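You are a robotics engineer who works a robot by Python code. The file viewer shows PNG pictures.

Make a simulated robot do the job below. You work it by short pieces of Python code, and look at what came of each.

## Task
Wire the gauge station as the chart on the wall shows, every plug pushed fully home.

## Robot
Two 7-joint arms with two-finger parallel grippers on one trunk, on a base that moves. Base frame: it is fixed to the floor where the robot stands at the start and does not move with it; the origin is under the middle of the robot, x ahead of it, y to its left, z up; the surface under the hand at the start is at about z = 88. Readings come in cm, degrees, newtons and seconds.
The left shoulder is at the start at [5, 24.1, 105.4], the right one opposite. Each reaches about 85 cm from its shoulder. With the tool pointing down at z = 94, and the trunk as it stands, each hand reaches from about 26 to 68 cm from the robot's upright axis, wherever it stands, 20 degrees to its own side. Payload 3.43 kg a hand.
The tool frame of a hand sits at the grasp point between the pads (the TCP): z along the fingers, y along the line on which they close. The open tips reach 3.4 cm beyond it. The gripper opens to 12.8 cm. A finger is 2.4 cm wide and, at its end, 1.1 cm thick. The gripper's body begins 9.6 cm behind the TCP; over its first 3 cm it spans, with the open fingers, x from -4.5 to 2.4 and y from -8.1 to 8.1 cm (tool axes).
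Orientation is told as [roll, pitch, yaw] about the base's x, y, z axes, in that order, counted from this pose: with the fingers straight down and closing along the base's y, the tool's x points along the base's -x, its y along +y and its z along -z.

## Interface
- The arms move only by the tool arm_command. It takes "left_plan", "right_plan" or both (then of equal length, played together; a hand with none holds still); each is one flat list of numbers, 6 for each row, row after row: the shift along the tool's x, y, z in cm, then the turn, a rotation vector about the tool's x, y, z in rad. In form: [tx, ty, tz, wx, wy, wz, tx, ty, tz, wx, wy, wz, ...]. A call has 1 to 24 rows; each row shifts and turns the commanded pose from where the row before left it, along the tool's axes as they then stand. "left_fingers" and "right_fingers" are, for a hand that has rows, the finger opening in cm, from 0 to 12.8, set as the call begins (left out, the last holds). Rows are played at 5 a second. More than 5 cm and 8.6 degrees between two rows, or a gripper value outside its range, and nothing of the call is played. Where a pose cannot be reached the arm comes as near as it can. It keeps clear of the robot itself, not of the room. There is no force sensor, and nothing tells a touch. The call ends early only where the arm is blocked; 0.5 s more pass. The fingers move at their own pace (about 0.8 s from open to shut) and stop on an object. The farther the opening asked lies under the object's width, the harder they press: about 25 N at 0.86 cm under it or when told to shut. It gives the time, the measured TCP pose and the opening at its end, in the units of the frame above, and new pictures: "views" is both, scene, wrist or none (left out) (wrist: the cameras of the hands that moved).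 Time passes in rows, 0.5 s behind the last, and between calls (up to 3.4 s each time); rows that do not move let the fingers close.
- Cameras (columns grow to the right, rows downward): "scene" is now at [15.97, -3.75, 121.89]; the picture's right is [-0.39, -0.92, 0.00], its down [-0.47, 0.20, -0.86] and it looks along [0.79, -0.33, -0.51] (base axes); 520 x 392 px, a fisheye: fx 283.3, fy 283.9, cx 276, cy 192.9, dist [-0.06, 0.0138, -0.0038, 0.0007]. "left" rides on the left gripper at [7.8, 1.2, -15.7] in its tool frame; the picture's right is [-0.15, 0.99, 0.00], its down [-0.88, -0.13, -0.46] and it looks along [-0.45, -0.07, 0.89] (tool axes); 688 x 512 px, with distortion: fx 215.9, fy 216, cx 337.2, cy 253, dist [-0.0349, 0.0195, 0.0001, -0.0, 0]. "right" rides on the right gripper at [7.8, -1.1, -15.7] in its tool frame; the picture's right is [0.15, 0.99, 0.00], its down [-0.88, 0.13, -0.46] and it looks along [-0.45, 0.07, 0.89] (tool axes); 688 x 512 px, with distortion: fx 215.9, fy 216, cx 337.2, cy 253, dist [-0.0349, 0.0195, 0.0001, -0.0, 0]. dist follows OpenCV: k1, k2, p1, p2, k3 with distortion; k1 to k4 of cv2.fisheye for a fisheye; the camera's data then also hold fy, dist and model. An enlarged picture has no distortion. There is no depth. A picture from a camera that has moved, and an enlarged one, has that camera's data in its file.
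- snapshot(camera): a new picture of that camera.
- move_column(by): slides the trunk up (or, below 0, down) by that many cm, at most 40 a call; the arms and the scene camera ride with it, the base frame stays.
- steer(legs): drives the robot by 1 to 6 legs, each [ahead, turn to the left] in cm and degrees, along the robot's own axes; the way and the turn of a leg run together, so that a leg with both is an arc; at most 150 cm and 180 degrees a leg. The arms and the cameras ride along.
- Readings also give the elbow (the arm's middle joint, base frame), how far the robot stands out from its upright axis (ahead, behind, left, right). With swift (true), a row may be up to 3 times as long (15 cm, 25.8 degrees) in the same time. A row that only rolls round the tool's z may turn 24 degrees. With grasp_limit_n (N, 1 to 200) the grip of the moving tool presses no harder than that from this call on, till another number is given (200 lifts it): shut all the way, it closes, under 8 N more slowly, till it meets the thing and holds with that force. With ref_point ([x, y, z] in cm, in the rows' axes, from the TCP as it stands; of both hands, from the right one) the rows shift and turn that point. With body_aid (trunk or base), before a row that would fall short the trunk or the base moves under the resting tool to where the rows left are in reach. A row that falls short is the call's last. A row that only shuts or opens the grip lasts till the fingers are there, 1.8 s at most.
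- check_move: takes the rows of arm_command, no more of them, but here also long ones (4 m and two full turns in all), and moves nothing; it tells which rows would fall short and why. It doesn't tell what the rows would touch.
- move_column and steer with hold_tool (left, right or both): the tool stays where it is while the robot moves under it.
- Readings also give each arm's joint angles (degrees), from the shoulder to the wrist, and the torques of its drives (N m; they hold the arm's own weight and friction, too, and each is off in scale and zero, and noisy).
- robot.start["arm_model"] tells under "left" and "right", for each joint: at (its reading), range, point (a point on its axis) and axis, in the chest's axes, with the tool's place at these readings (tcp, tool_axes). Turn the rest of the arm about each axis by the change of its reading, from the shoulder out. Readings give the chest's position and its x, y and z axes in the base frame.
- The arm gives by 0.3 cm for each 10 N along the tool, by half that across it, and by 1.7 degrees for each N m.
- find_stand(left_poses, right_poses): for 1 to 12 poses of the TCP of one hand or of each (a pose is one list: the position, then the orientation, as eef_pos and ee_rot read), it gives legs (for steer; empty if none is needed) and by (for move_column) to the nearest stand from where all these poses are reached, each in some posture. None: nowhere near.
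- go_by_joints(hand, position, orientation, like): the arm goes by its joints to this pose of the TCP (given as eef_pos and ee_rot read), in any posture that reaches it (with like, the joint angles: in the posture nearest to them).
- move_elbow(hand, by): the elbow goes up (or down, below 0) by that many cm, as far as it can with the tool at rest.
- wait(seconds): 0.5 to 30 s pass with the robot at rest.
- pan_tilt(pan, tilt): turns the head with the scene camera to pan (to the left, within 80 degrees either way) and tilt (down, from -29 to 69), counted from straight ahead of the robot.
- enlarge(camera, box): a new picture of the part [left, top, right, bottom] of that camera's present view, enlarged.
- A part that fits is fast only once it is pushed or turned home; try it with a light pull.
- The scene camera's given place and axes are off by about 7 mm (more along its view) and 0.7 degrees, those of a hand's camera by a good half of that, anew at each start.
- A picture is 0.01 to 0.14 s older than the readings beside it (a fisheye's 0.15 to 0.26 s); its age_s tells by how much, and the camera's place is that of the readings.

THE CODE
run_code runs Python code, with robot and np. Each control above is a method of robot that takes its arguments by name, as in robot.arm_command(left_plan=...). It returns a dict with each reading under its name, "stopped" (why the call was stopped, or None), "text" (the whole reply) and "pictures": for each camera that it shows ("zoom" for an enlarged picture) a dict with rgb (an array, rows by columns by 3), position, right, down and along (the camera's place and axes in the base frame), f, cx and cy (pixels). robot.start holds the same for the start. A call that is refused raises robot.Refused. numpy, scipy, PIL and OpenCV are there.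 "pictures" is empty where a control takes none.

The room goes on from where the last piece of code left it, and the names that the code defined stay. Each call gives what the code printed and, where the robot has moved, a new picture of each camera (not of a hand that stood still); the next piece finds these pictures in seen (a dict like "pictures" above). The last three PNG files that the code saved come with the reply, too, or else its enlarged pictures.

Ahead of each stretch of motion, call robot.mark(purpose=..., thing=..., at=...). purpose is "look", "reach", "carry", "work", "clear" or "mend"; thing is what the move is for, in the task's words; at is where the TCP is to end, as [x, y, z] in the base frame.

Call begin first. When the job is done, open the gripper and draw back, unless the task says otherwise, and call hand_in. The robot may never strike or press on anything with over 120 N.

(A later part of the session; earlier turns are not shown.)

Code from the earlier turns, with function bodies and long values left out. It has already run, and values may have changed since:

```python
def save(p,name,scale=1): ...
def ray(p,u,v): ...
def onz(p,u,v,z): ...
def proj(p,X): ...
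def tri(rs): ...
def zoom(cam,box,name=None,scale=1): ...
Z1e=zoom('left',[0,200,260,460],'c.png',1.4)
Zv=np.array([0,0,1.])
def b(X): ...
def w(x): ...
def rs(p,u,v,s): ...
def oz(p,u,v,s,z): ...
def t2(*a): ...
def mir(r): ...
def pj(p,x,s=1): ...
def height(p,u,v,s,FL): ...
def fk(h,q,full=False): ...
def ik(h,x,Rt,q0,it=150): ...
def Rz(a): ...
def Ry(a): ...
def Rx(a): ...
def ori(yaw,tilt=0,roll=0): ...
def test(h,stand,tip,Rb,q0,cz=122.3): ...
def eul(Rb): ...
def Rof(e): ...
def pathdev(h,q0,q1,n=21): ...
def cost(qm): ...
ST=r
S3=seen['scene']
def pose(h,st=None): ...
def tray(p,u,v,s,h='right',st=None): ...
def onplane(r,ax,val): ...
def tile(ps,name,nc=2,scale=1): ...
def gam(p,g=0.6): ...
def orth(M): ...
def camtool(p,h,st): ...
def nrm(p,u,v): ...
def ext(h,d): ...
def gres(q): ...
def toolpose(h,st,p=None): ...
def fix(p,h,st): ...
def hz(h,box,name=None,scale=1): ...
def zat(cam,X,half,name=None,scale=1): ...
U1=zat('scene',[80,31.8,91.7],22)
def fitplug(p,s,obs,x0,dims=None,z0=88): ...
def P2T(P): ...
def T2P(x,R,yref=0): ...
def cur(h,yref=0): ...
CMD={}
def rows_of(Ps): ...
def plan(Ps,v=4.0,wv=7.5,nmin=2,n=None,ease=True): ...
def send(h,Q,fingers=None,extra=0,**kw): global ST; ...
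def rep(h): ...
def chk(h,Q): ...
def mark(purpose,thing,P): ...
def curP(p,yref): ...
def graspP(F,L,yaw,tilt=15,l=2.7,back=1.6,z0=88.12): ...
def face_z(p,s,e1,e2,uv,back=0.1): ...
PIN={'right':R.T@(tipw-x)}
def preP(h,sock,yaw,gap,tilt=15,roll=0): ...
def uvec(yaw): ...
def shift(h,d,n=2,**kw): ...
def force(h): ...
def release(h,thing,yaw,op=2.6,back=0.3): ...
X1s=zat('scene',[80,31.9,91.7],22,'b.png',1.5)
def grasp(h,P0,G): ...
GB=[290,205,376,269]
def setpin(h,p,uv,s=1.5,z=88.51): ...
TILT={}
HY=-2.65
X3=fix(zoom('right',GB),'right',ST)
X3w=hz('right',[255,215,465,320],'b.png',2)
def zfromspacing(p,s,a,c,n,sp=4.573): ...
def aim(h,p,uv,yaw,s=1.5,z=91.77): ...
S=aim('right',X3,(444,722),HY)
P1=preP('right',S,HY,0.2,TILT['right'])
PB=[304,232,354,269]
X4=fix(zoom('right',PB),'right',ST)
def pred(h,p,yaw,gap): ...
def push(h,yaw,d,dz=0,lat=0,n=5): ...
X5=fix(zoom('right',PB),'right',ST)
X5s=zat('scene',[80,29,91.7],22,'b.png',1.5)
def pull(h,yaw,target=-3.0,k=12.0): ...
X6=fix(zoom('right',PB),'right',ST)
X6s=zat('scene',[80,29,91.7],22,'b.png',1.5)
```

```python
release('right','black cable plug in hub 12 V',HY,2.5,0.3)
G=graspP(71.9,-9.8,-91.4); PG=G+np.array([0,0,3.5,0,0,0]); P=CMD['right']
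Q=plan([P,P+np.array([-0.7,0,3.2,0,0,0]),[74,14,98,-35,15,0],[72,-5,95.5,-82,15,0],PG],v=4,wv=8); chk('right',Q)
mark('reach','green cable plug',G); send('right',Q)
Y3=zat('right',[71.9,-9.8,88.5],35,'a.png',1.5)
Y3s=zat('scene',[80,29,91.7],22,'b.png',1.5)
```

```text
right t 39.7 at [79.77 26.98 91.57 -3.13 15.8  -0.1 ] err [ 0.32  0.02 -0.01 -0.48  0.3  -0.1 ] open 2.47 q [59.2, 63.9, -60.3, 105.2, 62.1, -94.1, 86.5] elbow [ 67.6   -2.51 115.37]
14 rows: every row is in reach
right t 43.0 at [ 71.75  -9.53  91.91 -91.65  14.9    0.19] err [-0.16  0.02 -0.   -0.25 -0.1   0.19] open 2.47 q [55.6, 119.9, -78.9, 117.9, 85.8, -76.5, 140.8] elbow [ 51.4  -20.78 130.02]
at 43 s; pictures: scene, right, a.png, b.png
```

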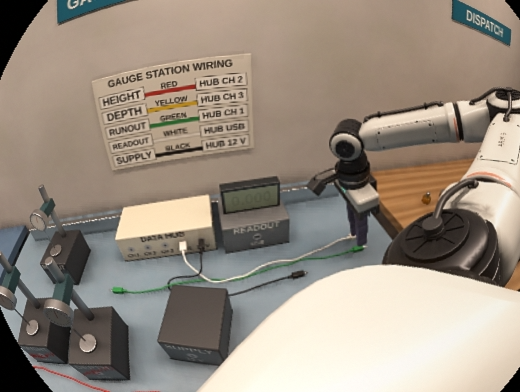

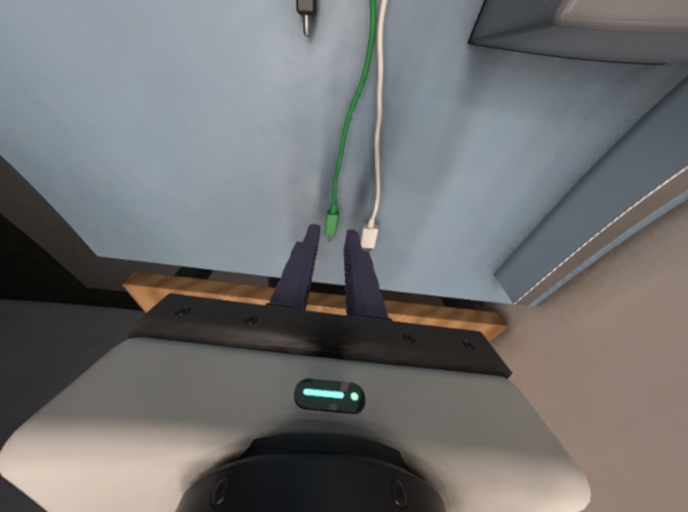

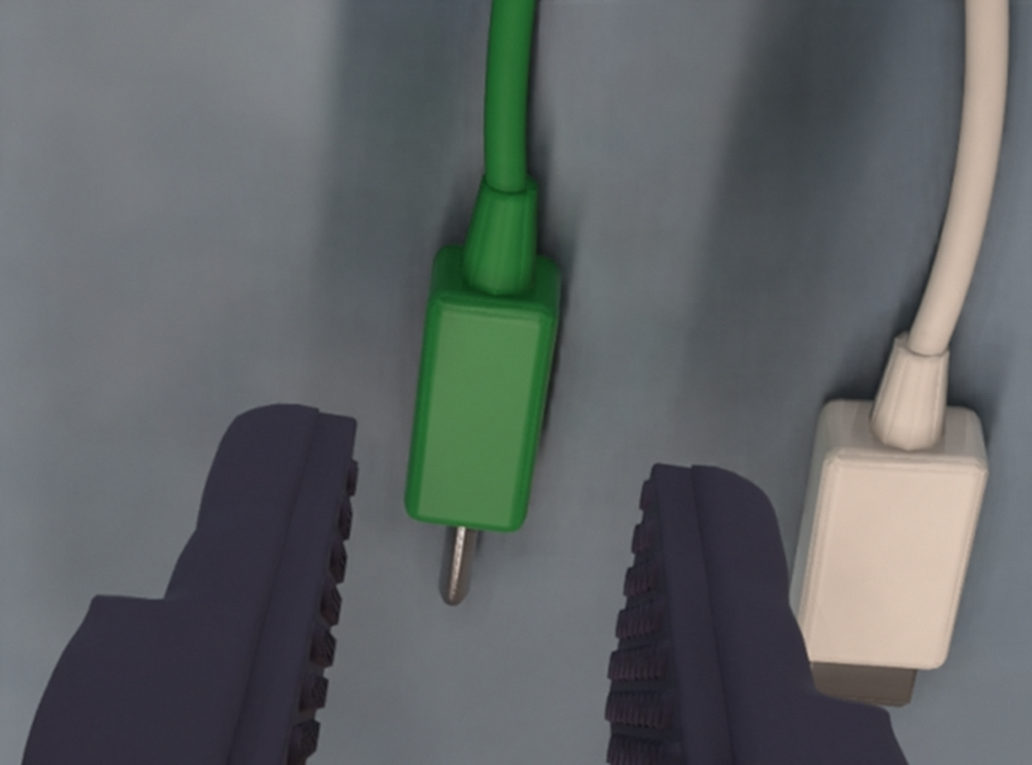

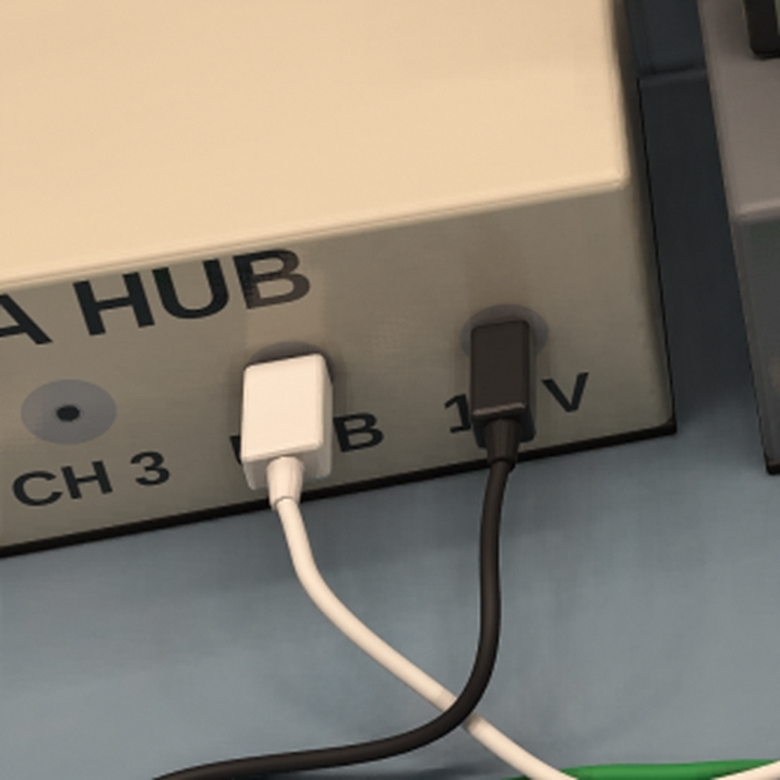

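```python
ob=[(1,-1,1,(404,519)),(1,1,1,(523,533)),(-1,-1,1,(429,297)),(-1,1,1,(556,311)),(-1,-1,0,(437,245)),(-1,1,0,(561,259)),('pin',(452,599)),('rel',(510,186))]
q,e=fitplug(Y3,1.5,ob,[71.9,-9.8,-91,2.7,1.2,1,1.4]); print(q,e)
P0=curP(Y3,-90); G=graspP(q[0],q[1],q[2],l=q[3]); print(P0,G)
if e<5 and abs(q[2]+91)<4:
    grasp('right',P0,G)
    Y4=fix(zoom('right',GB),'right',ST); save(Y4,'a.png',1.5)
```

```text
[ 71.59  -9.99 -90.67   2.7    1.24   0.98   1.38] 1.7
[ 71.8   -9.46  91.93 -91.76  14.75   0.09] [ 71.59  -9.74  88.42 -90.67  15.     0.  ]
right t 44.1 at [ 71.74  -9.92  88.4  -90.6   15.4    0.  ] err [ 0.15 -0.18 -0.02  0.07  0.4   0.  ] open 2.47 q [53.7, 117.0, -83.6, 116.8, 82.1, -71.2, 142.5] elbow [ 52.9  -20.09 129.82]
right t 45.1 at [ 71.73  -9.88  88.41 -90.6   15.4    0.  ] err [ 0.14 -0.13 -0.01  0.07  0.4   0.  ] open 1.19 q [53.7, 117.0, -83.6, 116.9, 82.1, -71.3, 142.5] elbow [ 52.68 -20.18 129.5 ]
at 45 s; pictures: scene, right, a.png
```

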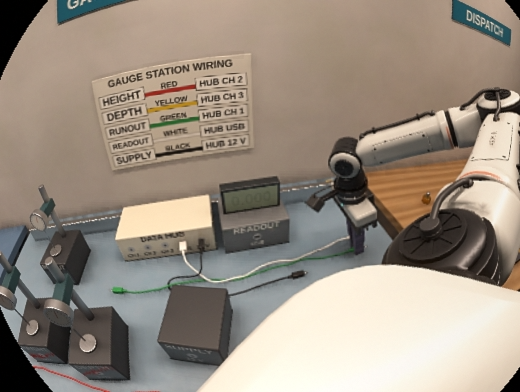

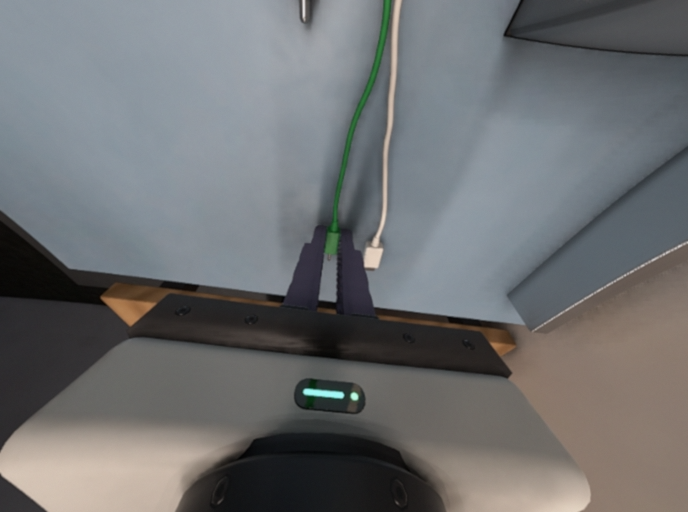

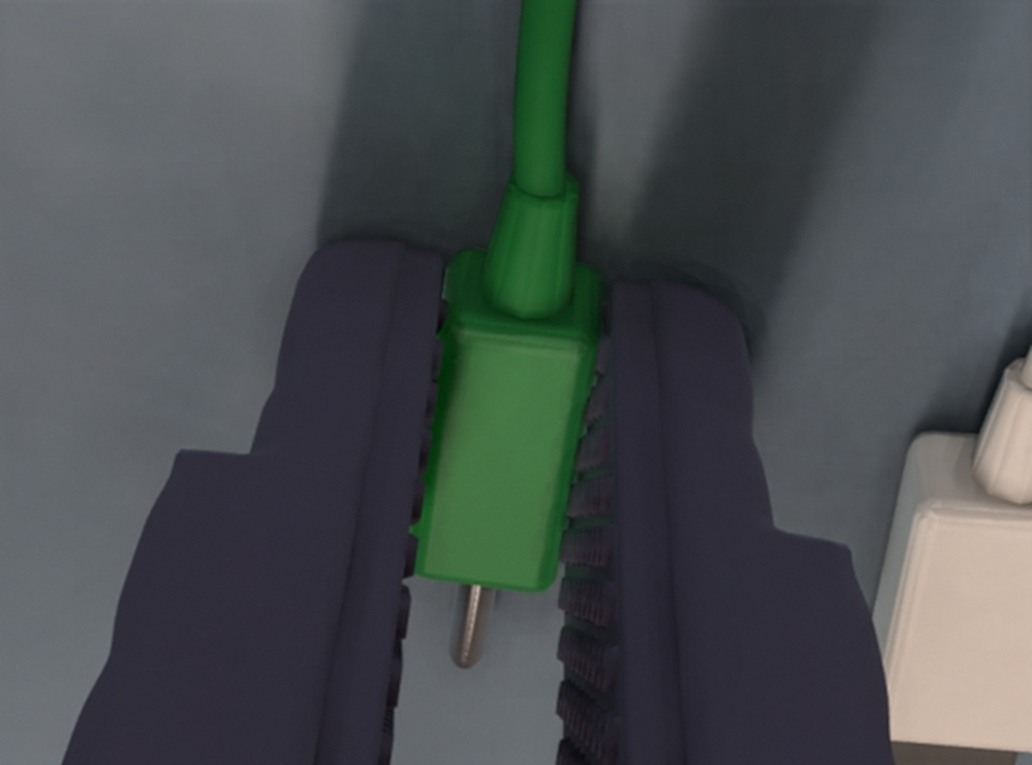

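```python
setpin('right',Y4,(465,663))
HY=-1.6
P0=curP(Y4,-90); P1=preP('right',[81.8,45.3,91.77],HY,1.0,TILT['right']); print(P1)
Q=plan([P0,[71.9,-8.8,92,-85,15,0],[73,4,101,-50,15,0],[74.5,24,102,-15,15,0],[76,41,97.5,HY,15,0],P1],v=4.2,wv=8); chk('right',Q)
mark('carry','green cable plug to hub CH 1',P1); send('right',Q)
GB2=[290,222,376,286]
Y5=fix(zoom('right',GB2),'right',ST); save(gam(Y5,.7),'a.png',1.5)
Y5w=hz('right',[175,195,385,300],'b.png',2)
```

```text
pin in tool [-2.87  0.01  4.07] tilt 15.354797568308506
[77.86 45.4  91.65 -1.6  15.35  0.  ]
18 rows: every row is in reach
right t 49.2 at [77.48 45.27 92.01 -1.4  15.6   0.  ] err [-0.38 -0.13  0.35  0.2   0.25  0.  ] open 1.19 q [78.0, 32.7, -78.2, 75.5, 63.4, -92.4, 89.4] elbow [ 67.76  15.41 117.1 ]
at 49 s; pictures: scene, right, a.png, b.png
```

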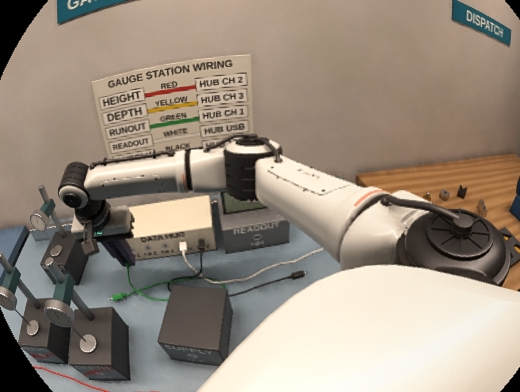

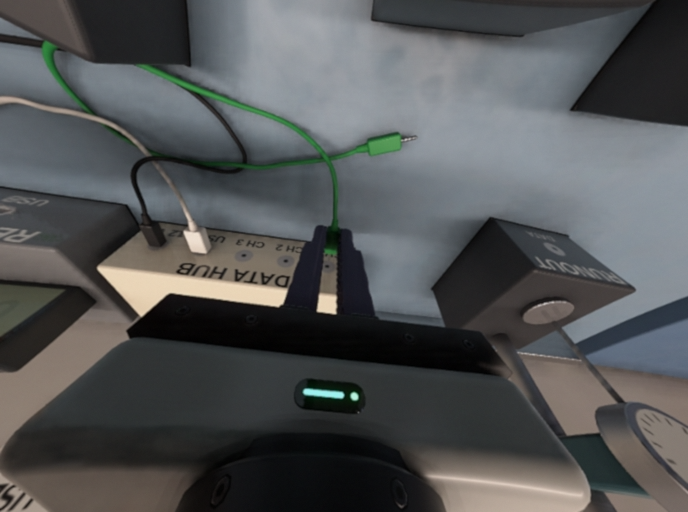

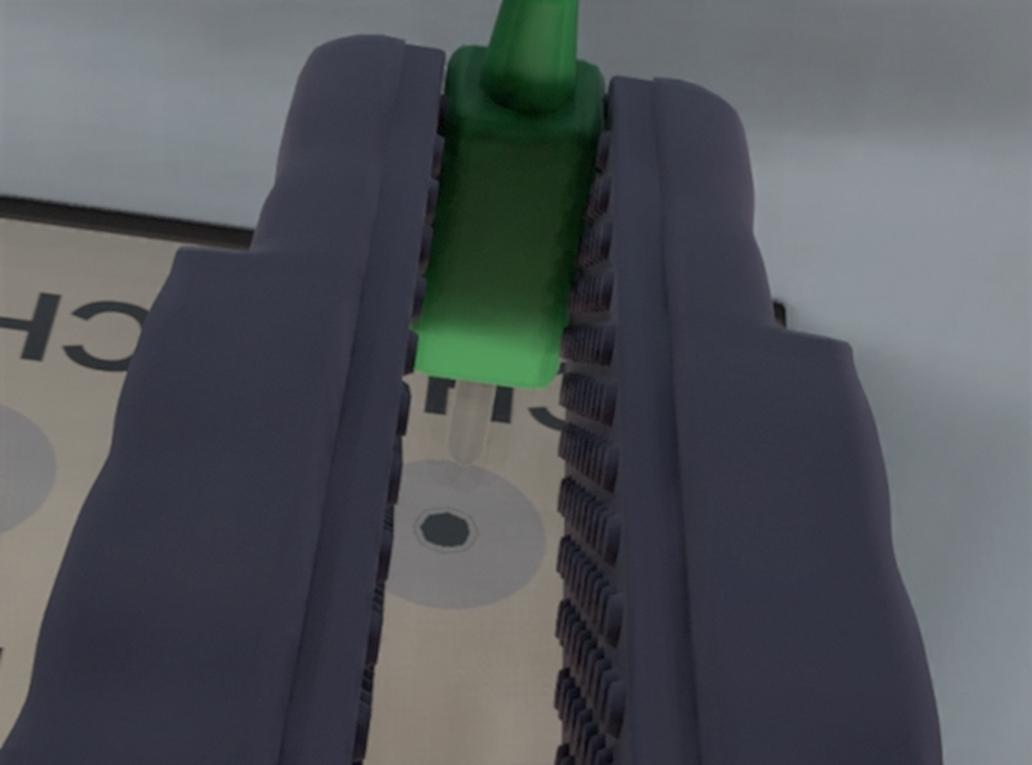

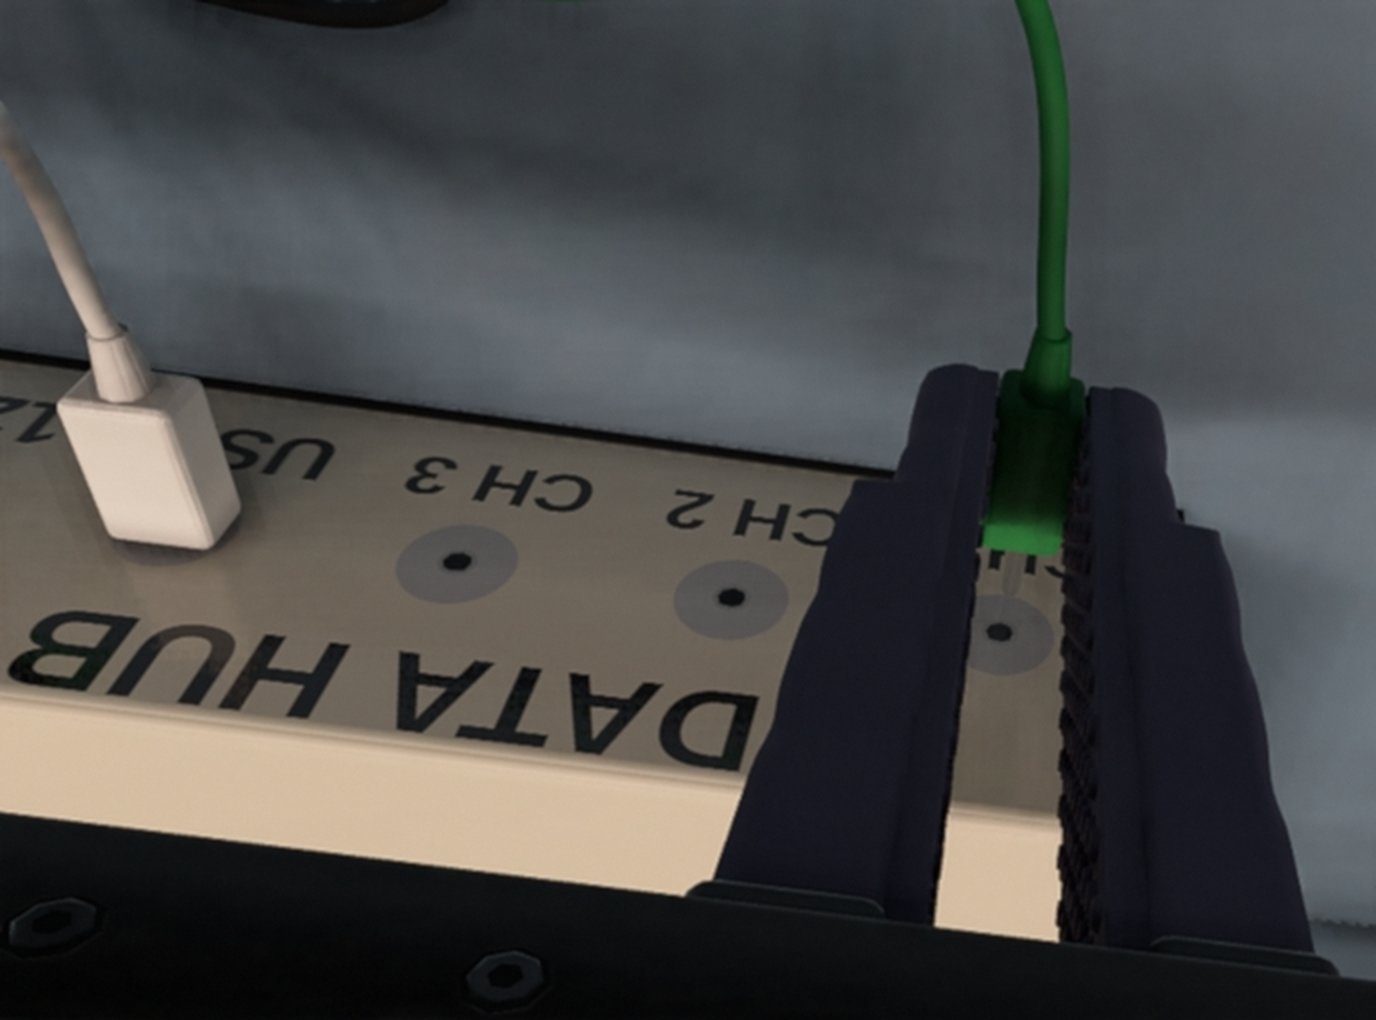

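```python
print(zfromspacing(Y5w,2,(457,562),(1000,632),2),face_z(Y5w,2,(0,348),(893,467),(1000,632)))
a,c=oz(Y5w,0,348,2,88),oz(Y5w,893,467,2,88); print('yaw',np.degrees(np.arctan2(-(c-a)[0],(c-a)[1])))
S=aim('right',Y5,(445,530),HY,z=91.8)
```

```text
91.8757949560132 [81.71 45.19 91.85]
yaw -0.6804899468733729
socket [81.78 45.18 91.8 ] pin [80.49 45.28 92.15] gap 1.29 lat -0.06 dz -0.35 pose [77.55 45.34 92.03 -1.46 15.48 -0.  ]
at 49 s; pictures: none, as the robot has not moved
```

```python
HY=-0.9
S=aim('right',Y5,(445,530),HY,z=91.85)
def closein(h,p,S,yaw,thing,gap=0.25,plen=1.4,roll=0):
    P1=preP(h,S,yaw,gap,TILT[h],roll); mark('work',thing,preP(h,S,yaw,-plen,TILT[h],roll))
    send(h,plan([curP(p,yaw),P1],nmin=2))
    z=fix(zoom(h,PB if h=='right' else PBL),h,ST); save(gam(z,.7),'a.png',1.5); pred(h,z,yaw,gap); print('pose',curP(z,yaw),'target',P1); return z
Y6=closein('right',Y5,S,HY,'green cable plug into hub CH 1')
```

```text
socket [81.73 45.18 91.85] pin [80.49 45.28 92.15] gap 1.24 lat -0.08 dz -0.30 pose [77.55 45.34 92.03 -1.46 15.48 -0.  ]
right t 49.9 at [78.7  45.17 91.58 -1.   15.3   0.  ] err [ 0.17 -0.05 -0.15 -0.1  -0.05  0.  ] open 1.19 q [77.8, 32.7, -78.0, 73.1, 63.3, -91.2, 86.9] elbow [ 67.54  15.38 116.9 ]
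pin px [[510.62 587.86]] arrives [[504.97 621.86]]
pose [78.67 45.2  91.64 -1.1  15.32 -0.04] target [78.53 45.22 91.73 -0.9  15.35  0.  ]
at 50 s; pictures: scene, right, a.png
```

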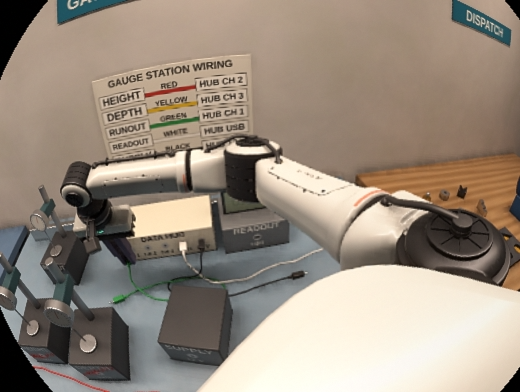

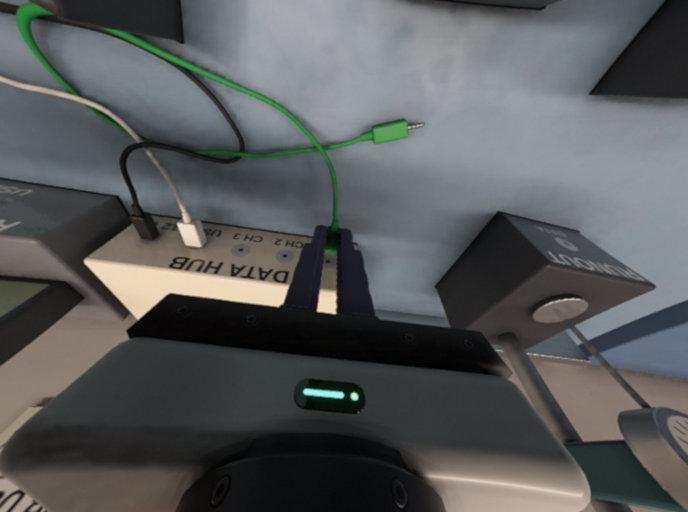

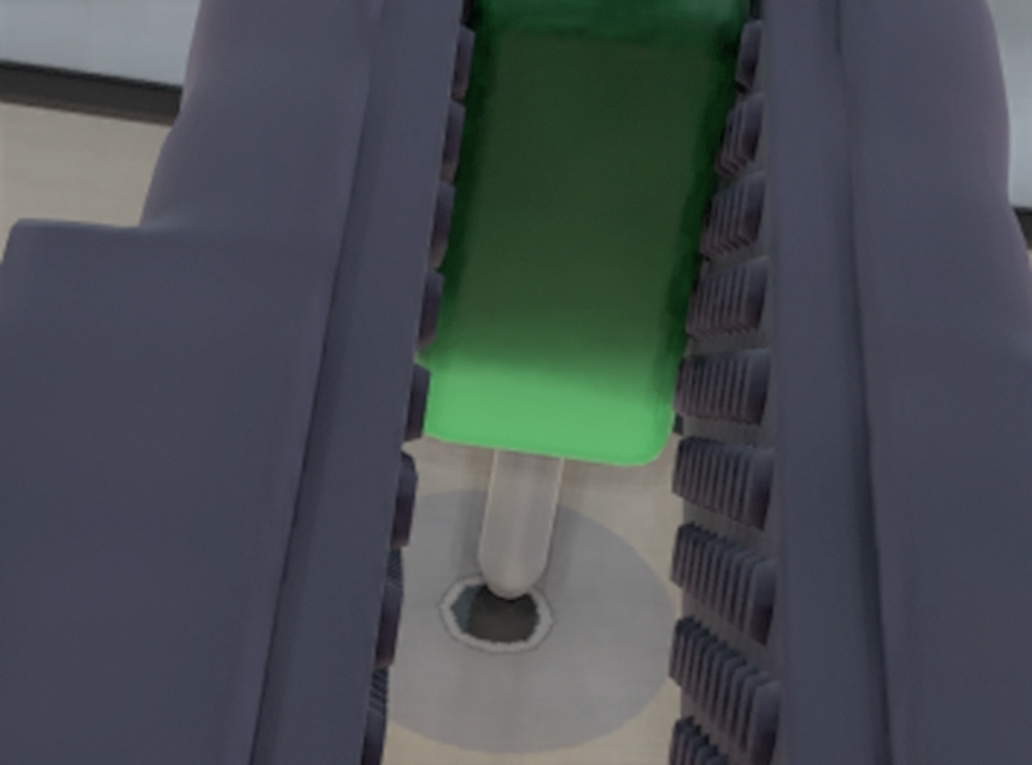

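```python
push('right',HY,2.5,dz=0.02,lat=-0.04)
Y7=fix(zoom('right',PB),'right',ST); save(gam(Y7,.7),'a.png',1.5)
Y7s=zat('scene',[80,43,91.7],25,'b.png',1.5)
```

```text
right t 51.2 at [80.14 45.23 91.82 -0.9  14.5  -0.39] err [-0.89  0.09  0.06 -0.   -0.85 -0.39] open 1.19 q [78.3, 31.6, -77.5, 67.5, 64.1, -90.4, 82.4] elbow [ 67.43  16.26 116.95]
force [11.19  2.95  2.87]
at 51 s; pictures: scene, right, a.png, b.png
```

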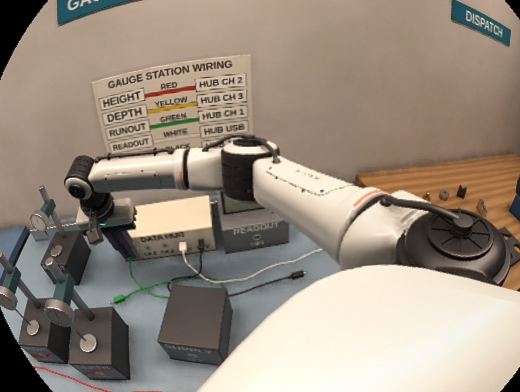

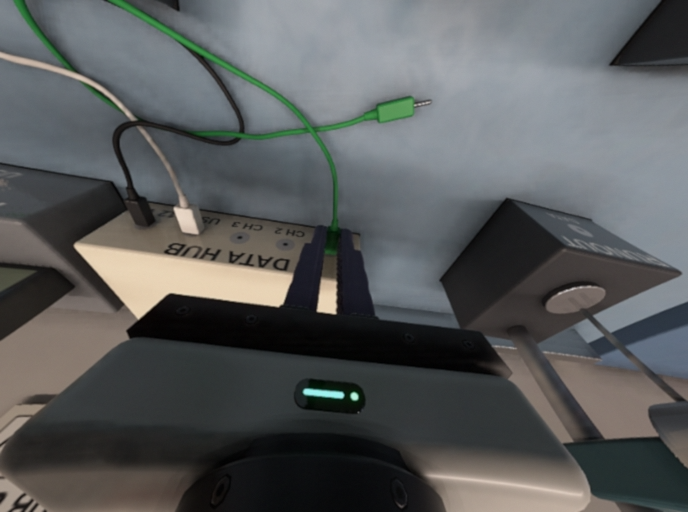

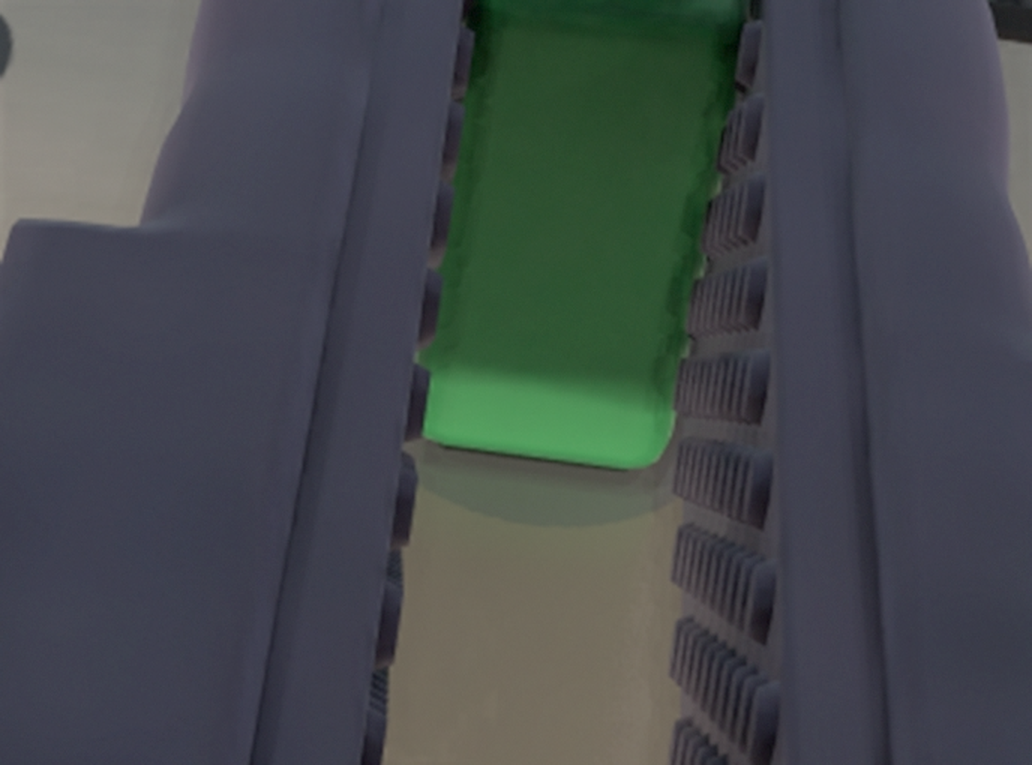

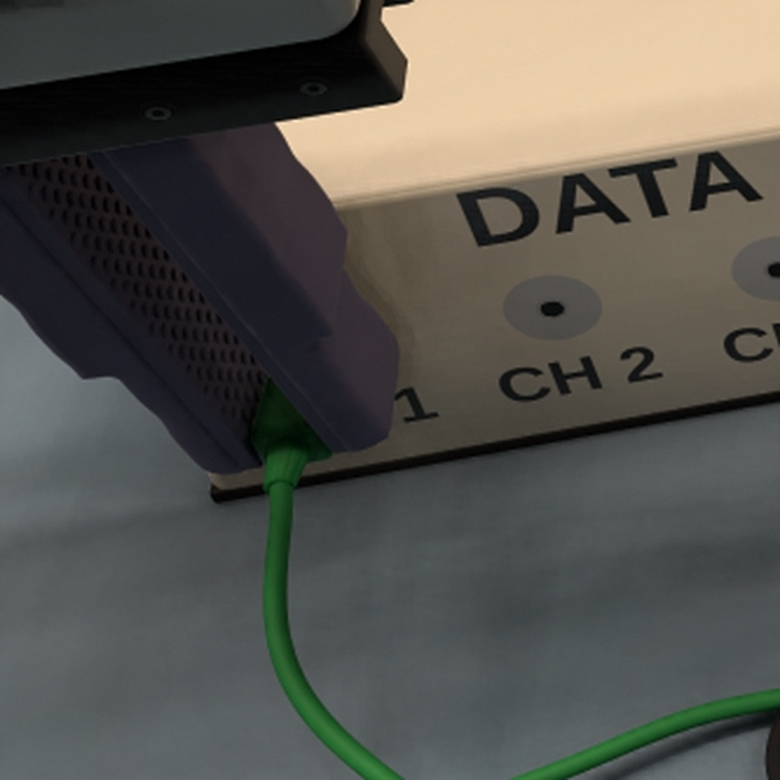

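```python
pull('right',HY)
Y8=fix(zoom('right',PB),'right',ST); tile([gam(Y7,.7),gam(Y8,.7)],'a.png',2)
def hull(op):
    H=[(x,y,z) for x in(-2.4,2.4) for y in (-6.0,6.0) for z in (-9.6,-15)]+[(-4.5,y,z) for y in(-2,2) for z in(-11,-15)]+[(7.8+x,-1.1+y,-15.7+z) for x in(-2,2) for y in(-2,2) for z in(-2,1)]
    Fg=[(x,s*(op/2+t),z) for x in(-1.2,1.2) for s in(-1,1) for t,z in ((0,3.4),(1.1,3.4),(1.1,1),(1.1,-1),(1.55,-1),(1.55,-2),(1.55,-4),(1.6,-8))]
    return np.array(H),np.array(Fg)
def clear(P,op):
    x,R=P2T(P); H,Fg=hull(op); H=H@R.T+x; Fg=Fg@R.T+x
    return dict(body=H[:,0].max().round(2),fing=Fg[:,0].max().round(2),low=Fg[:,2].min().round(2),near=Fg[Fg[:,2]<93.6][:,0].min().round(2))
ch=b(ST['chest position']); hd=47.6+ST['robot x, y, heading'][2]; print(ch,hd)
for yaw,tilt,roll,op in [(-90,15,12,2.2),(-80,15,11,2.4),(-75,15,10,2.6),(-65,15,8,3.0),(-70,20,8,2.8),(-75,20,10,2.6),(-60,20,5,3.3)]:
    P=np.array([101.2,-15.3,88.75,yaw,tilt,roll]); x,R=P2T(P)
    q,e,mg=ik('right',Rz(-hd)@(x-ch),Rz(-hd)@R,[58,94,-86,54,108,-44,94])
    print(yaw,tilt,roll,clear(P,op),np.round(q),round(e,2))
```

```text
right t 52.0 at [80.11 45.19 91.72 -1.2  15.6   0.  ] err [ 0.26  0.03 -0.04 -0.3   0.25  0.  ] open 1.19 q [78.0, 32.2, -77.6, 70.0, 62.8, -90.6, 84.4] elbow [ 67.9  15.8 117.2]
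force [-1.12  0.62 -0.32]
[ 17.44  18.81 122.52] 47.4
-90 15 12 {'body': np.float64(104.59), 'fing': np.float64(103.42), 'low': np.float64(87.99), 'near': np.float64(97.59)} [ 63.  77. -72.  33.  77. -70.  99.] 0.0
-80 15 11 {'body': np.float64(104.34), 'fing': np.float64(103.57), 'low': np.float64(88.01), 'near': np.float64(97.18)} [ 61.  79. -71.  37.  80. -68.  89.] 0.0
-75 15 10 {'body': np.float64(104.43), 'fing': np.float64(103.73), 'low': np.float64(88.03), 'near': np.float64(97.0)} [ 61.  80. -71.  36.  81. -68.  83.] 0.0
-65 15 8 {'body': np.float64(104.48), 'fing': np.float64(103.98), 'low': np.float64(88.08), 'near': np.float64(96.76)} [ 61.  80. -71.  35.  84. -67.  71.] 0.0
-70 20 8 {'body': np.float64(104.33), 'fing': np.float64(103.86), 'low': np.float64(88.0), 'near': np.float64(96.83)} [ 61.  80. -72.  41.  76. -68.  84.] 0.0
-75 20 10 {'body': np.float64(104.15), 'fing': np.float64(103.71), 'low': np.float64(87.93), 'near': np.float64(96.94)} [ 60.  81. -72.  42.  75. -67.  91.] 0.0
-60 20 5 {'body': np.float64(104.3), 'fing': np.float64(104.11), 'low': np.float64(88.1), 'near': np.float64(96.6)} [ 60.  81. -72.  41.  78. -67.  72.] 0.0
at 52 s; pictures: scene, a.png
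```

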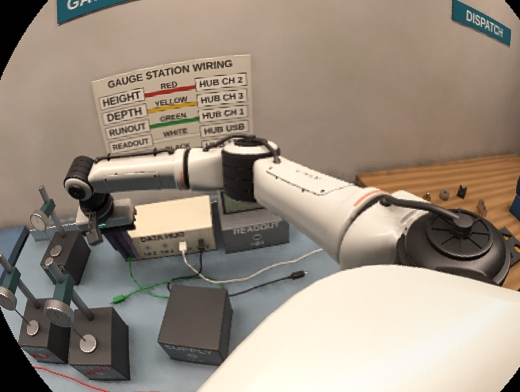

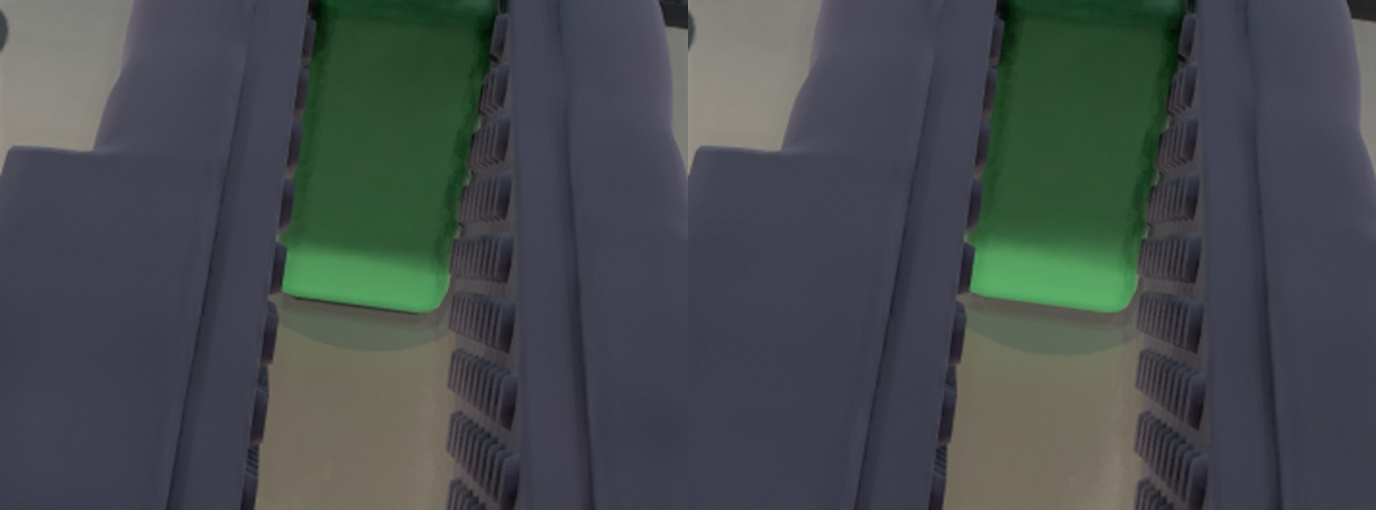

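```python
shift('right',-0.2*uvec(HY),1); print(force('right'))
Y9=fix(zoom('right',PB),'right',ST); tile([gam(Y8,.7),gam(Y9,.7)],'b.png',2)
assert force('right')[0]<-2
release('right','green cable plug in hub CH 1',HY,2.8,0.3)
G=np.array([101.0,-15.3,88.8,-72,15,9]); PG=G.copy(); PG[:3]-=ori(*G[3:])[:,2]*6.5; P=CMD['right']
Q=plan([P,P+np.array([-0.8,0,3.2,0,0,0]),[76,25,100,-18,15,1],[79,1,101,-45,15,5],[93,-11.5,99.5,-68,15,9],PG],v=4.3,wv=8); chk('right',Q)
mark('reach','yellow cable plug',G); send('right',Q)
Z2=zat('right',[101.2,-15.5,88.5],50,'a.png',1.5)
Z2s=zat('scene',[80,38,91.7],35,'c.png',1.5)
```

```text
right t 52.3 at [80.12 45.2  91.71 -1.07 15.9   0.1 ] err [ 0.47  0.04 -0.04 -0.17  0.55  0.1 ] open 1.19 q [78.0, 32.2, -77.6, 70.1, 62.7, -90.5, 84.6] elbow [ 67.71  15.74 116.7 ]
[-2.9   0.01 -0.82]
right t 53.0 at [79.96 45.19 91.55 -0.67 15.5   0.1 ] err [ 0.01  0.04 -0.2   0.23  0.15  0.1 ] open 2.78 q [77.8, 32.4, -77.5, 70.1, 62.9, -90.2, 84.1] elbow [ 67.33  15.47 117.  ]
19 rows: every row is in reach
right t 57.4 at [ 99.43 -14.03  94.64 -72.04  14.9    9.28] err [-0.12 -0.02 -0.36 -0.04 -0.1   0.28] open 2.78 q [69.9, 87.1, -71.3, 50.4, 76.2, -77.5, 85.5] elbow [ 63.49 -12.27 121.4 ]
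at 57 s; pictures: scene, right, b.png, a.png, c.png
```

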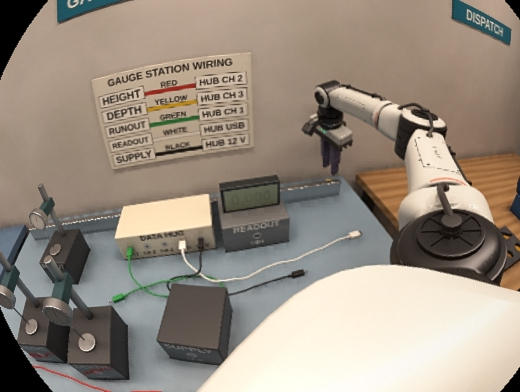

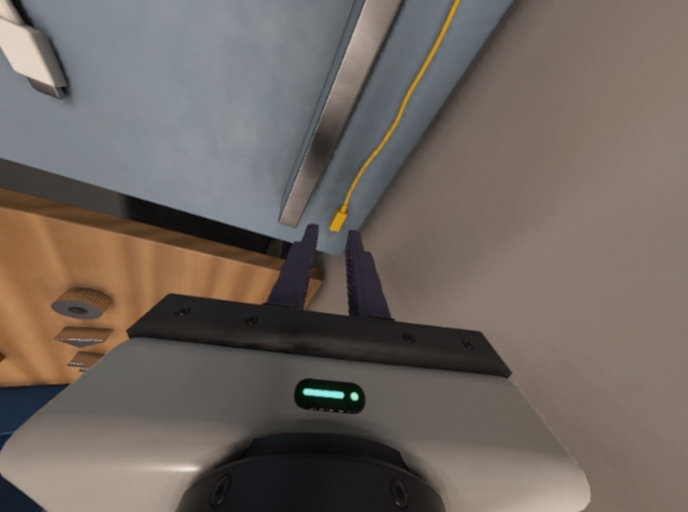

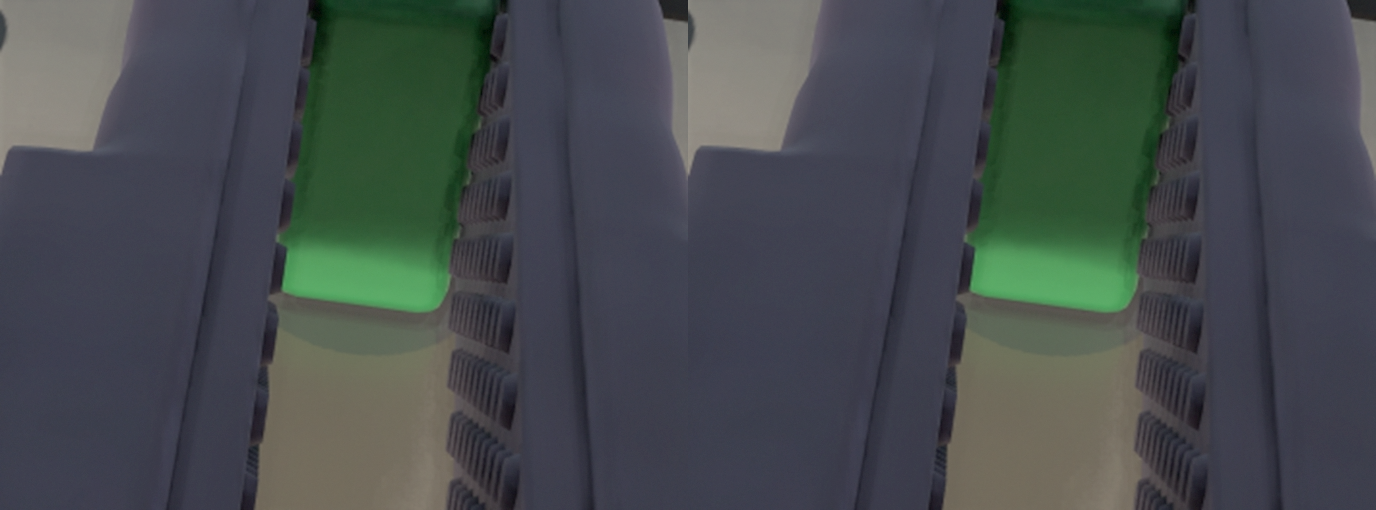

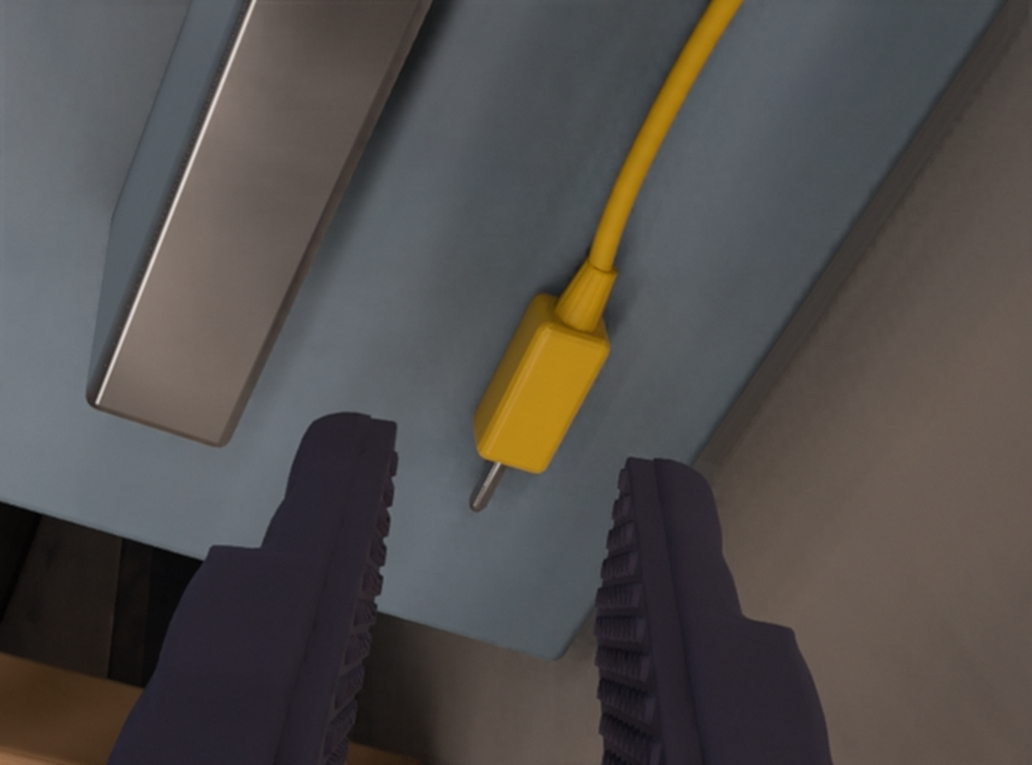

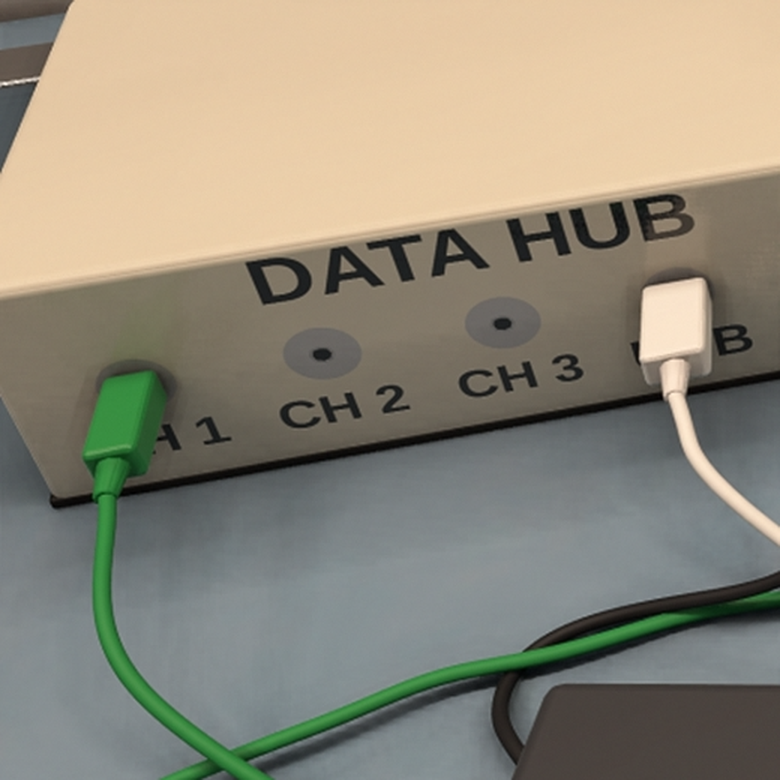

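```python
ob=[(1,-1,1,(481,457)),(1,1,1,(542,475)),(-1,-1,1,(546,322)),(-1,1,1,(612,343)),(-1,-1,0,(536,292)),(1,-1,0,(474,421)),('pin',(476,507)),('rel',(602,267))]
q,e=fitplug(Z2,1.5,ob,[101,-15.5,-88,2.7,1.2,1,1.4]); print(q,e,curP(Z2,-70))
print('upstand',oz(Z2,224,447,1.5,92.5),oz(Z2,88,404,1.5,92.5),oz(Z2,113,214,1.5,88),'edge',oz(Z2,558,660,1.5,88),oz(Z2,1003,0,1.5,88))
Z2f=fix(seen['right'],'right',ST)
print('edge far',oz(Z2f,514,0,1,88),'cable',oz(Z2f,457,0,1,88.2))
Zt=hz('right',[330,0,600,200],'a.png',1.5)
print(pj(Z2f,[[101,20,88],[101,45,88]]))
print('wall via chart: ',t2((S3,510,296,2),(Z1e,238,517,1.4)))
```

```text
[101.55 -15.32 -87.6    2.72   1.16   0.97   1.36] 2.4 [ 99.47 -13.93  94.65 -72.14  14.8    9.24]
upstand [ 96.31 -15.58  92.5 ] [ 94.45 -15.57  92.5 ] [ 94.35 -15.26  88.  ] edge [104.95 -21.25  88.  ] [105.09  -7.    88.  ]
edge far [105.3    6.78  88.  ] cable [101.26   4.84  88.2 ]
[[  5063.68  -8807.57]
 [-36584.57  65493.92]]
wall via chart:  (array([102.13,   9.41, 103.38]), array([0.14, 0.14]))
at 57 s; pictures: a.png
```

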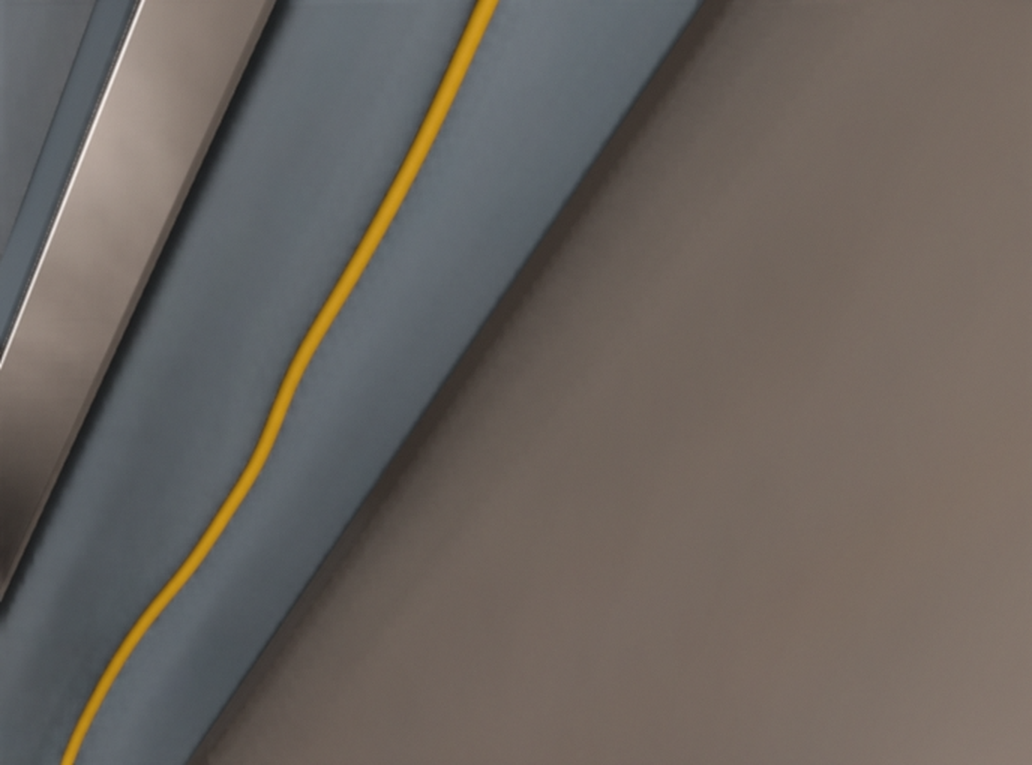

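```python
P0=curP(Z2,-70); G=np.array([101.42,-15.1,88.76,-72,15,9.5]); print(clear(G,2.8))
mid=G.copy(); mid[:3]+=np.array([-0.25,0.3,1.8])
mark('reach','yellow cable plug',G)
send('right',plan([P0,mid,G],v=1.6)); print(force('right'))
Z3=fix(zoom('right',GB),'right',ST); save(gam(Z3,.8),'a.png',1.5)
```

```text
{'body': np.float64(104.66), 'fing': np.float64(104.07), 'low': np.float64(88.04), 'near': np.float64(97.09)}
right t 58.9 at [101.41 -15.08  88.82 -72.03  14.8    9.38] err [-0.01  0.02  0.06 -0.03 -0.2  -0.12] open 2.78 q [63.1, 78.0, -71.9, 33.2, 81.6, -68.2, 77.8] elbow [ 65.82  -8.61 119.17]
[ 0.77 -0.78  0.34]
at 59 s; pictures: scene, right, a.png
```

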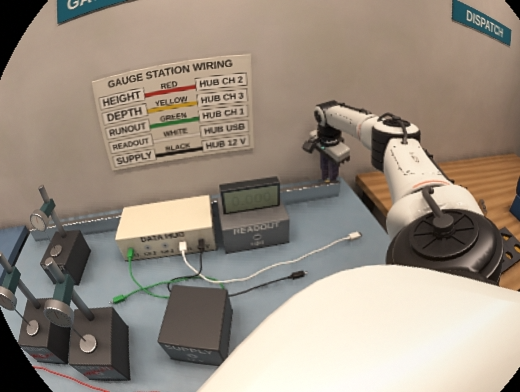

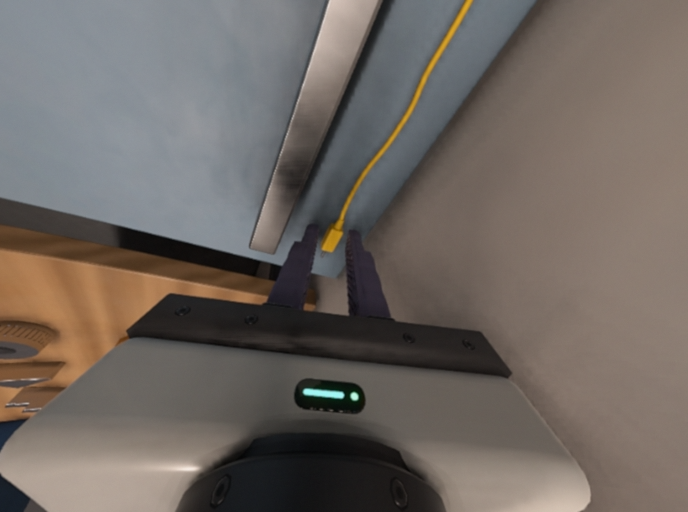

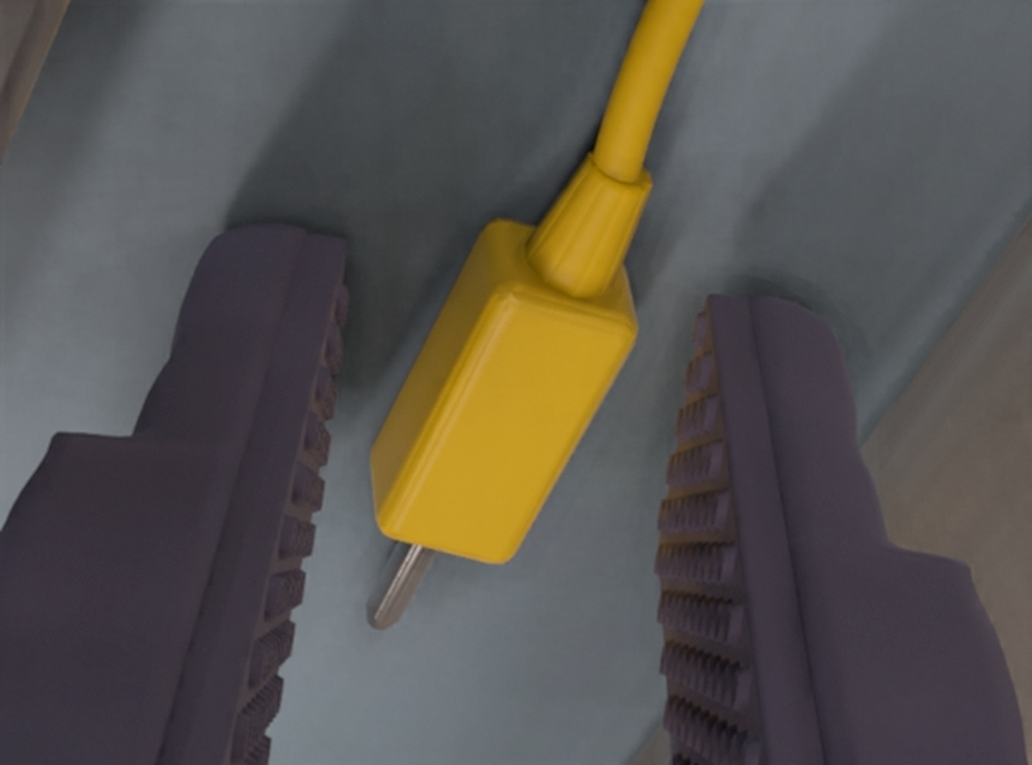

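```python
P=CMD['right']; P1=P+np.array([-0.1,0,-0.2,0,0,-0.3])
send('right',np.array([P,P1,P1,P1]),fingers=0); print(force('right'))
Z4=fix(zoom('right',GB),'right',ST); save(gam(Z4,.8),'a.png',1.5)
```

```text
right t 59.6 at [101.59 -15.06  88.68 -71.96  15.29   8.98] err [ 0.27  0.04  0.12  0.04  0.29 -0.22] open 1.22 q [63.1, 77.7, -72.1, 33.1, 81.2, -68.2, 78.0] elbow [ 65.88  -8.2  119.03]
[ 0.27 -0.91  0.26]
at 60 s; pictures: scene, right, a.png
```

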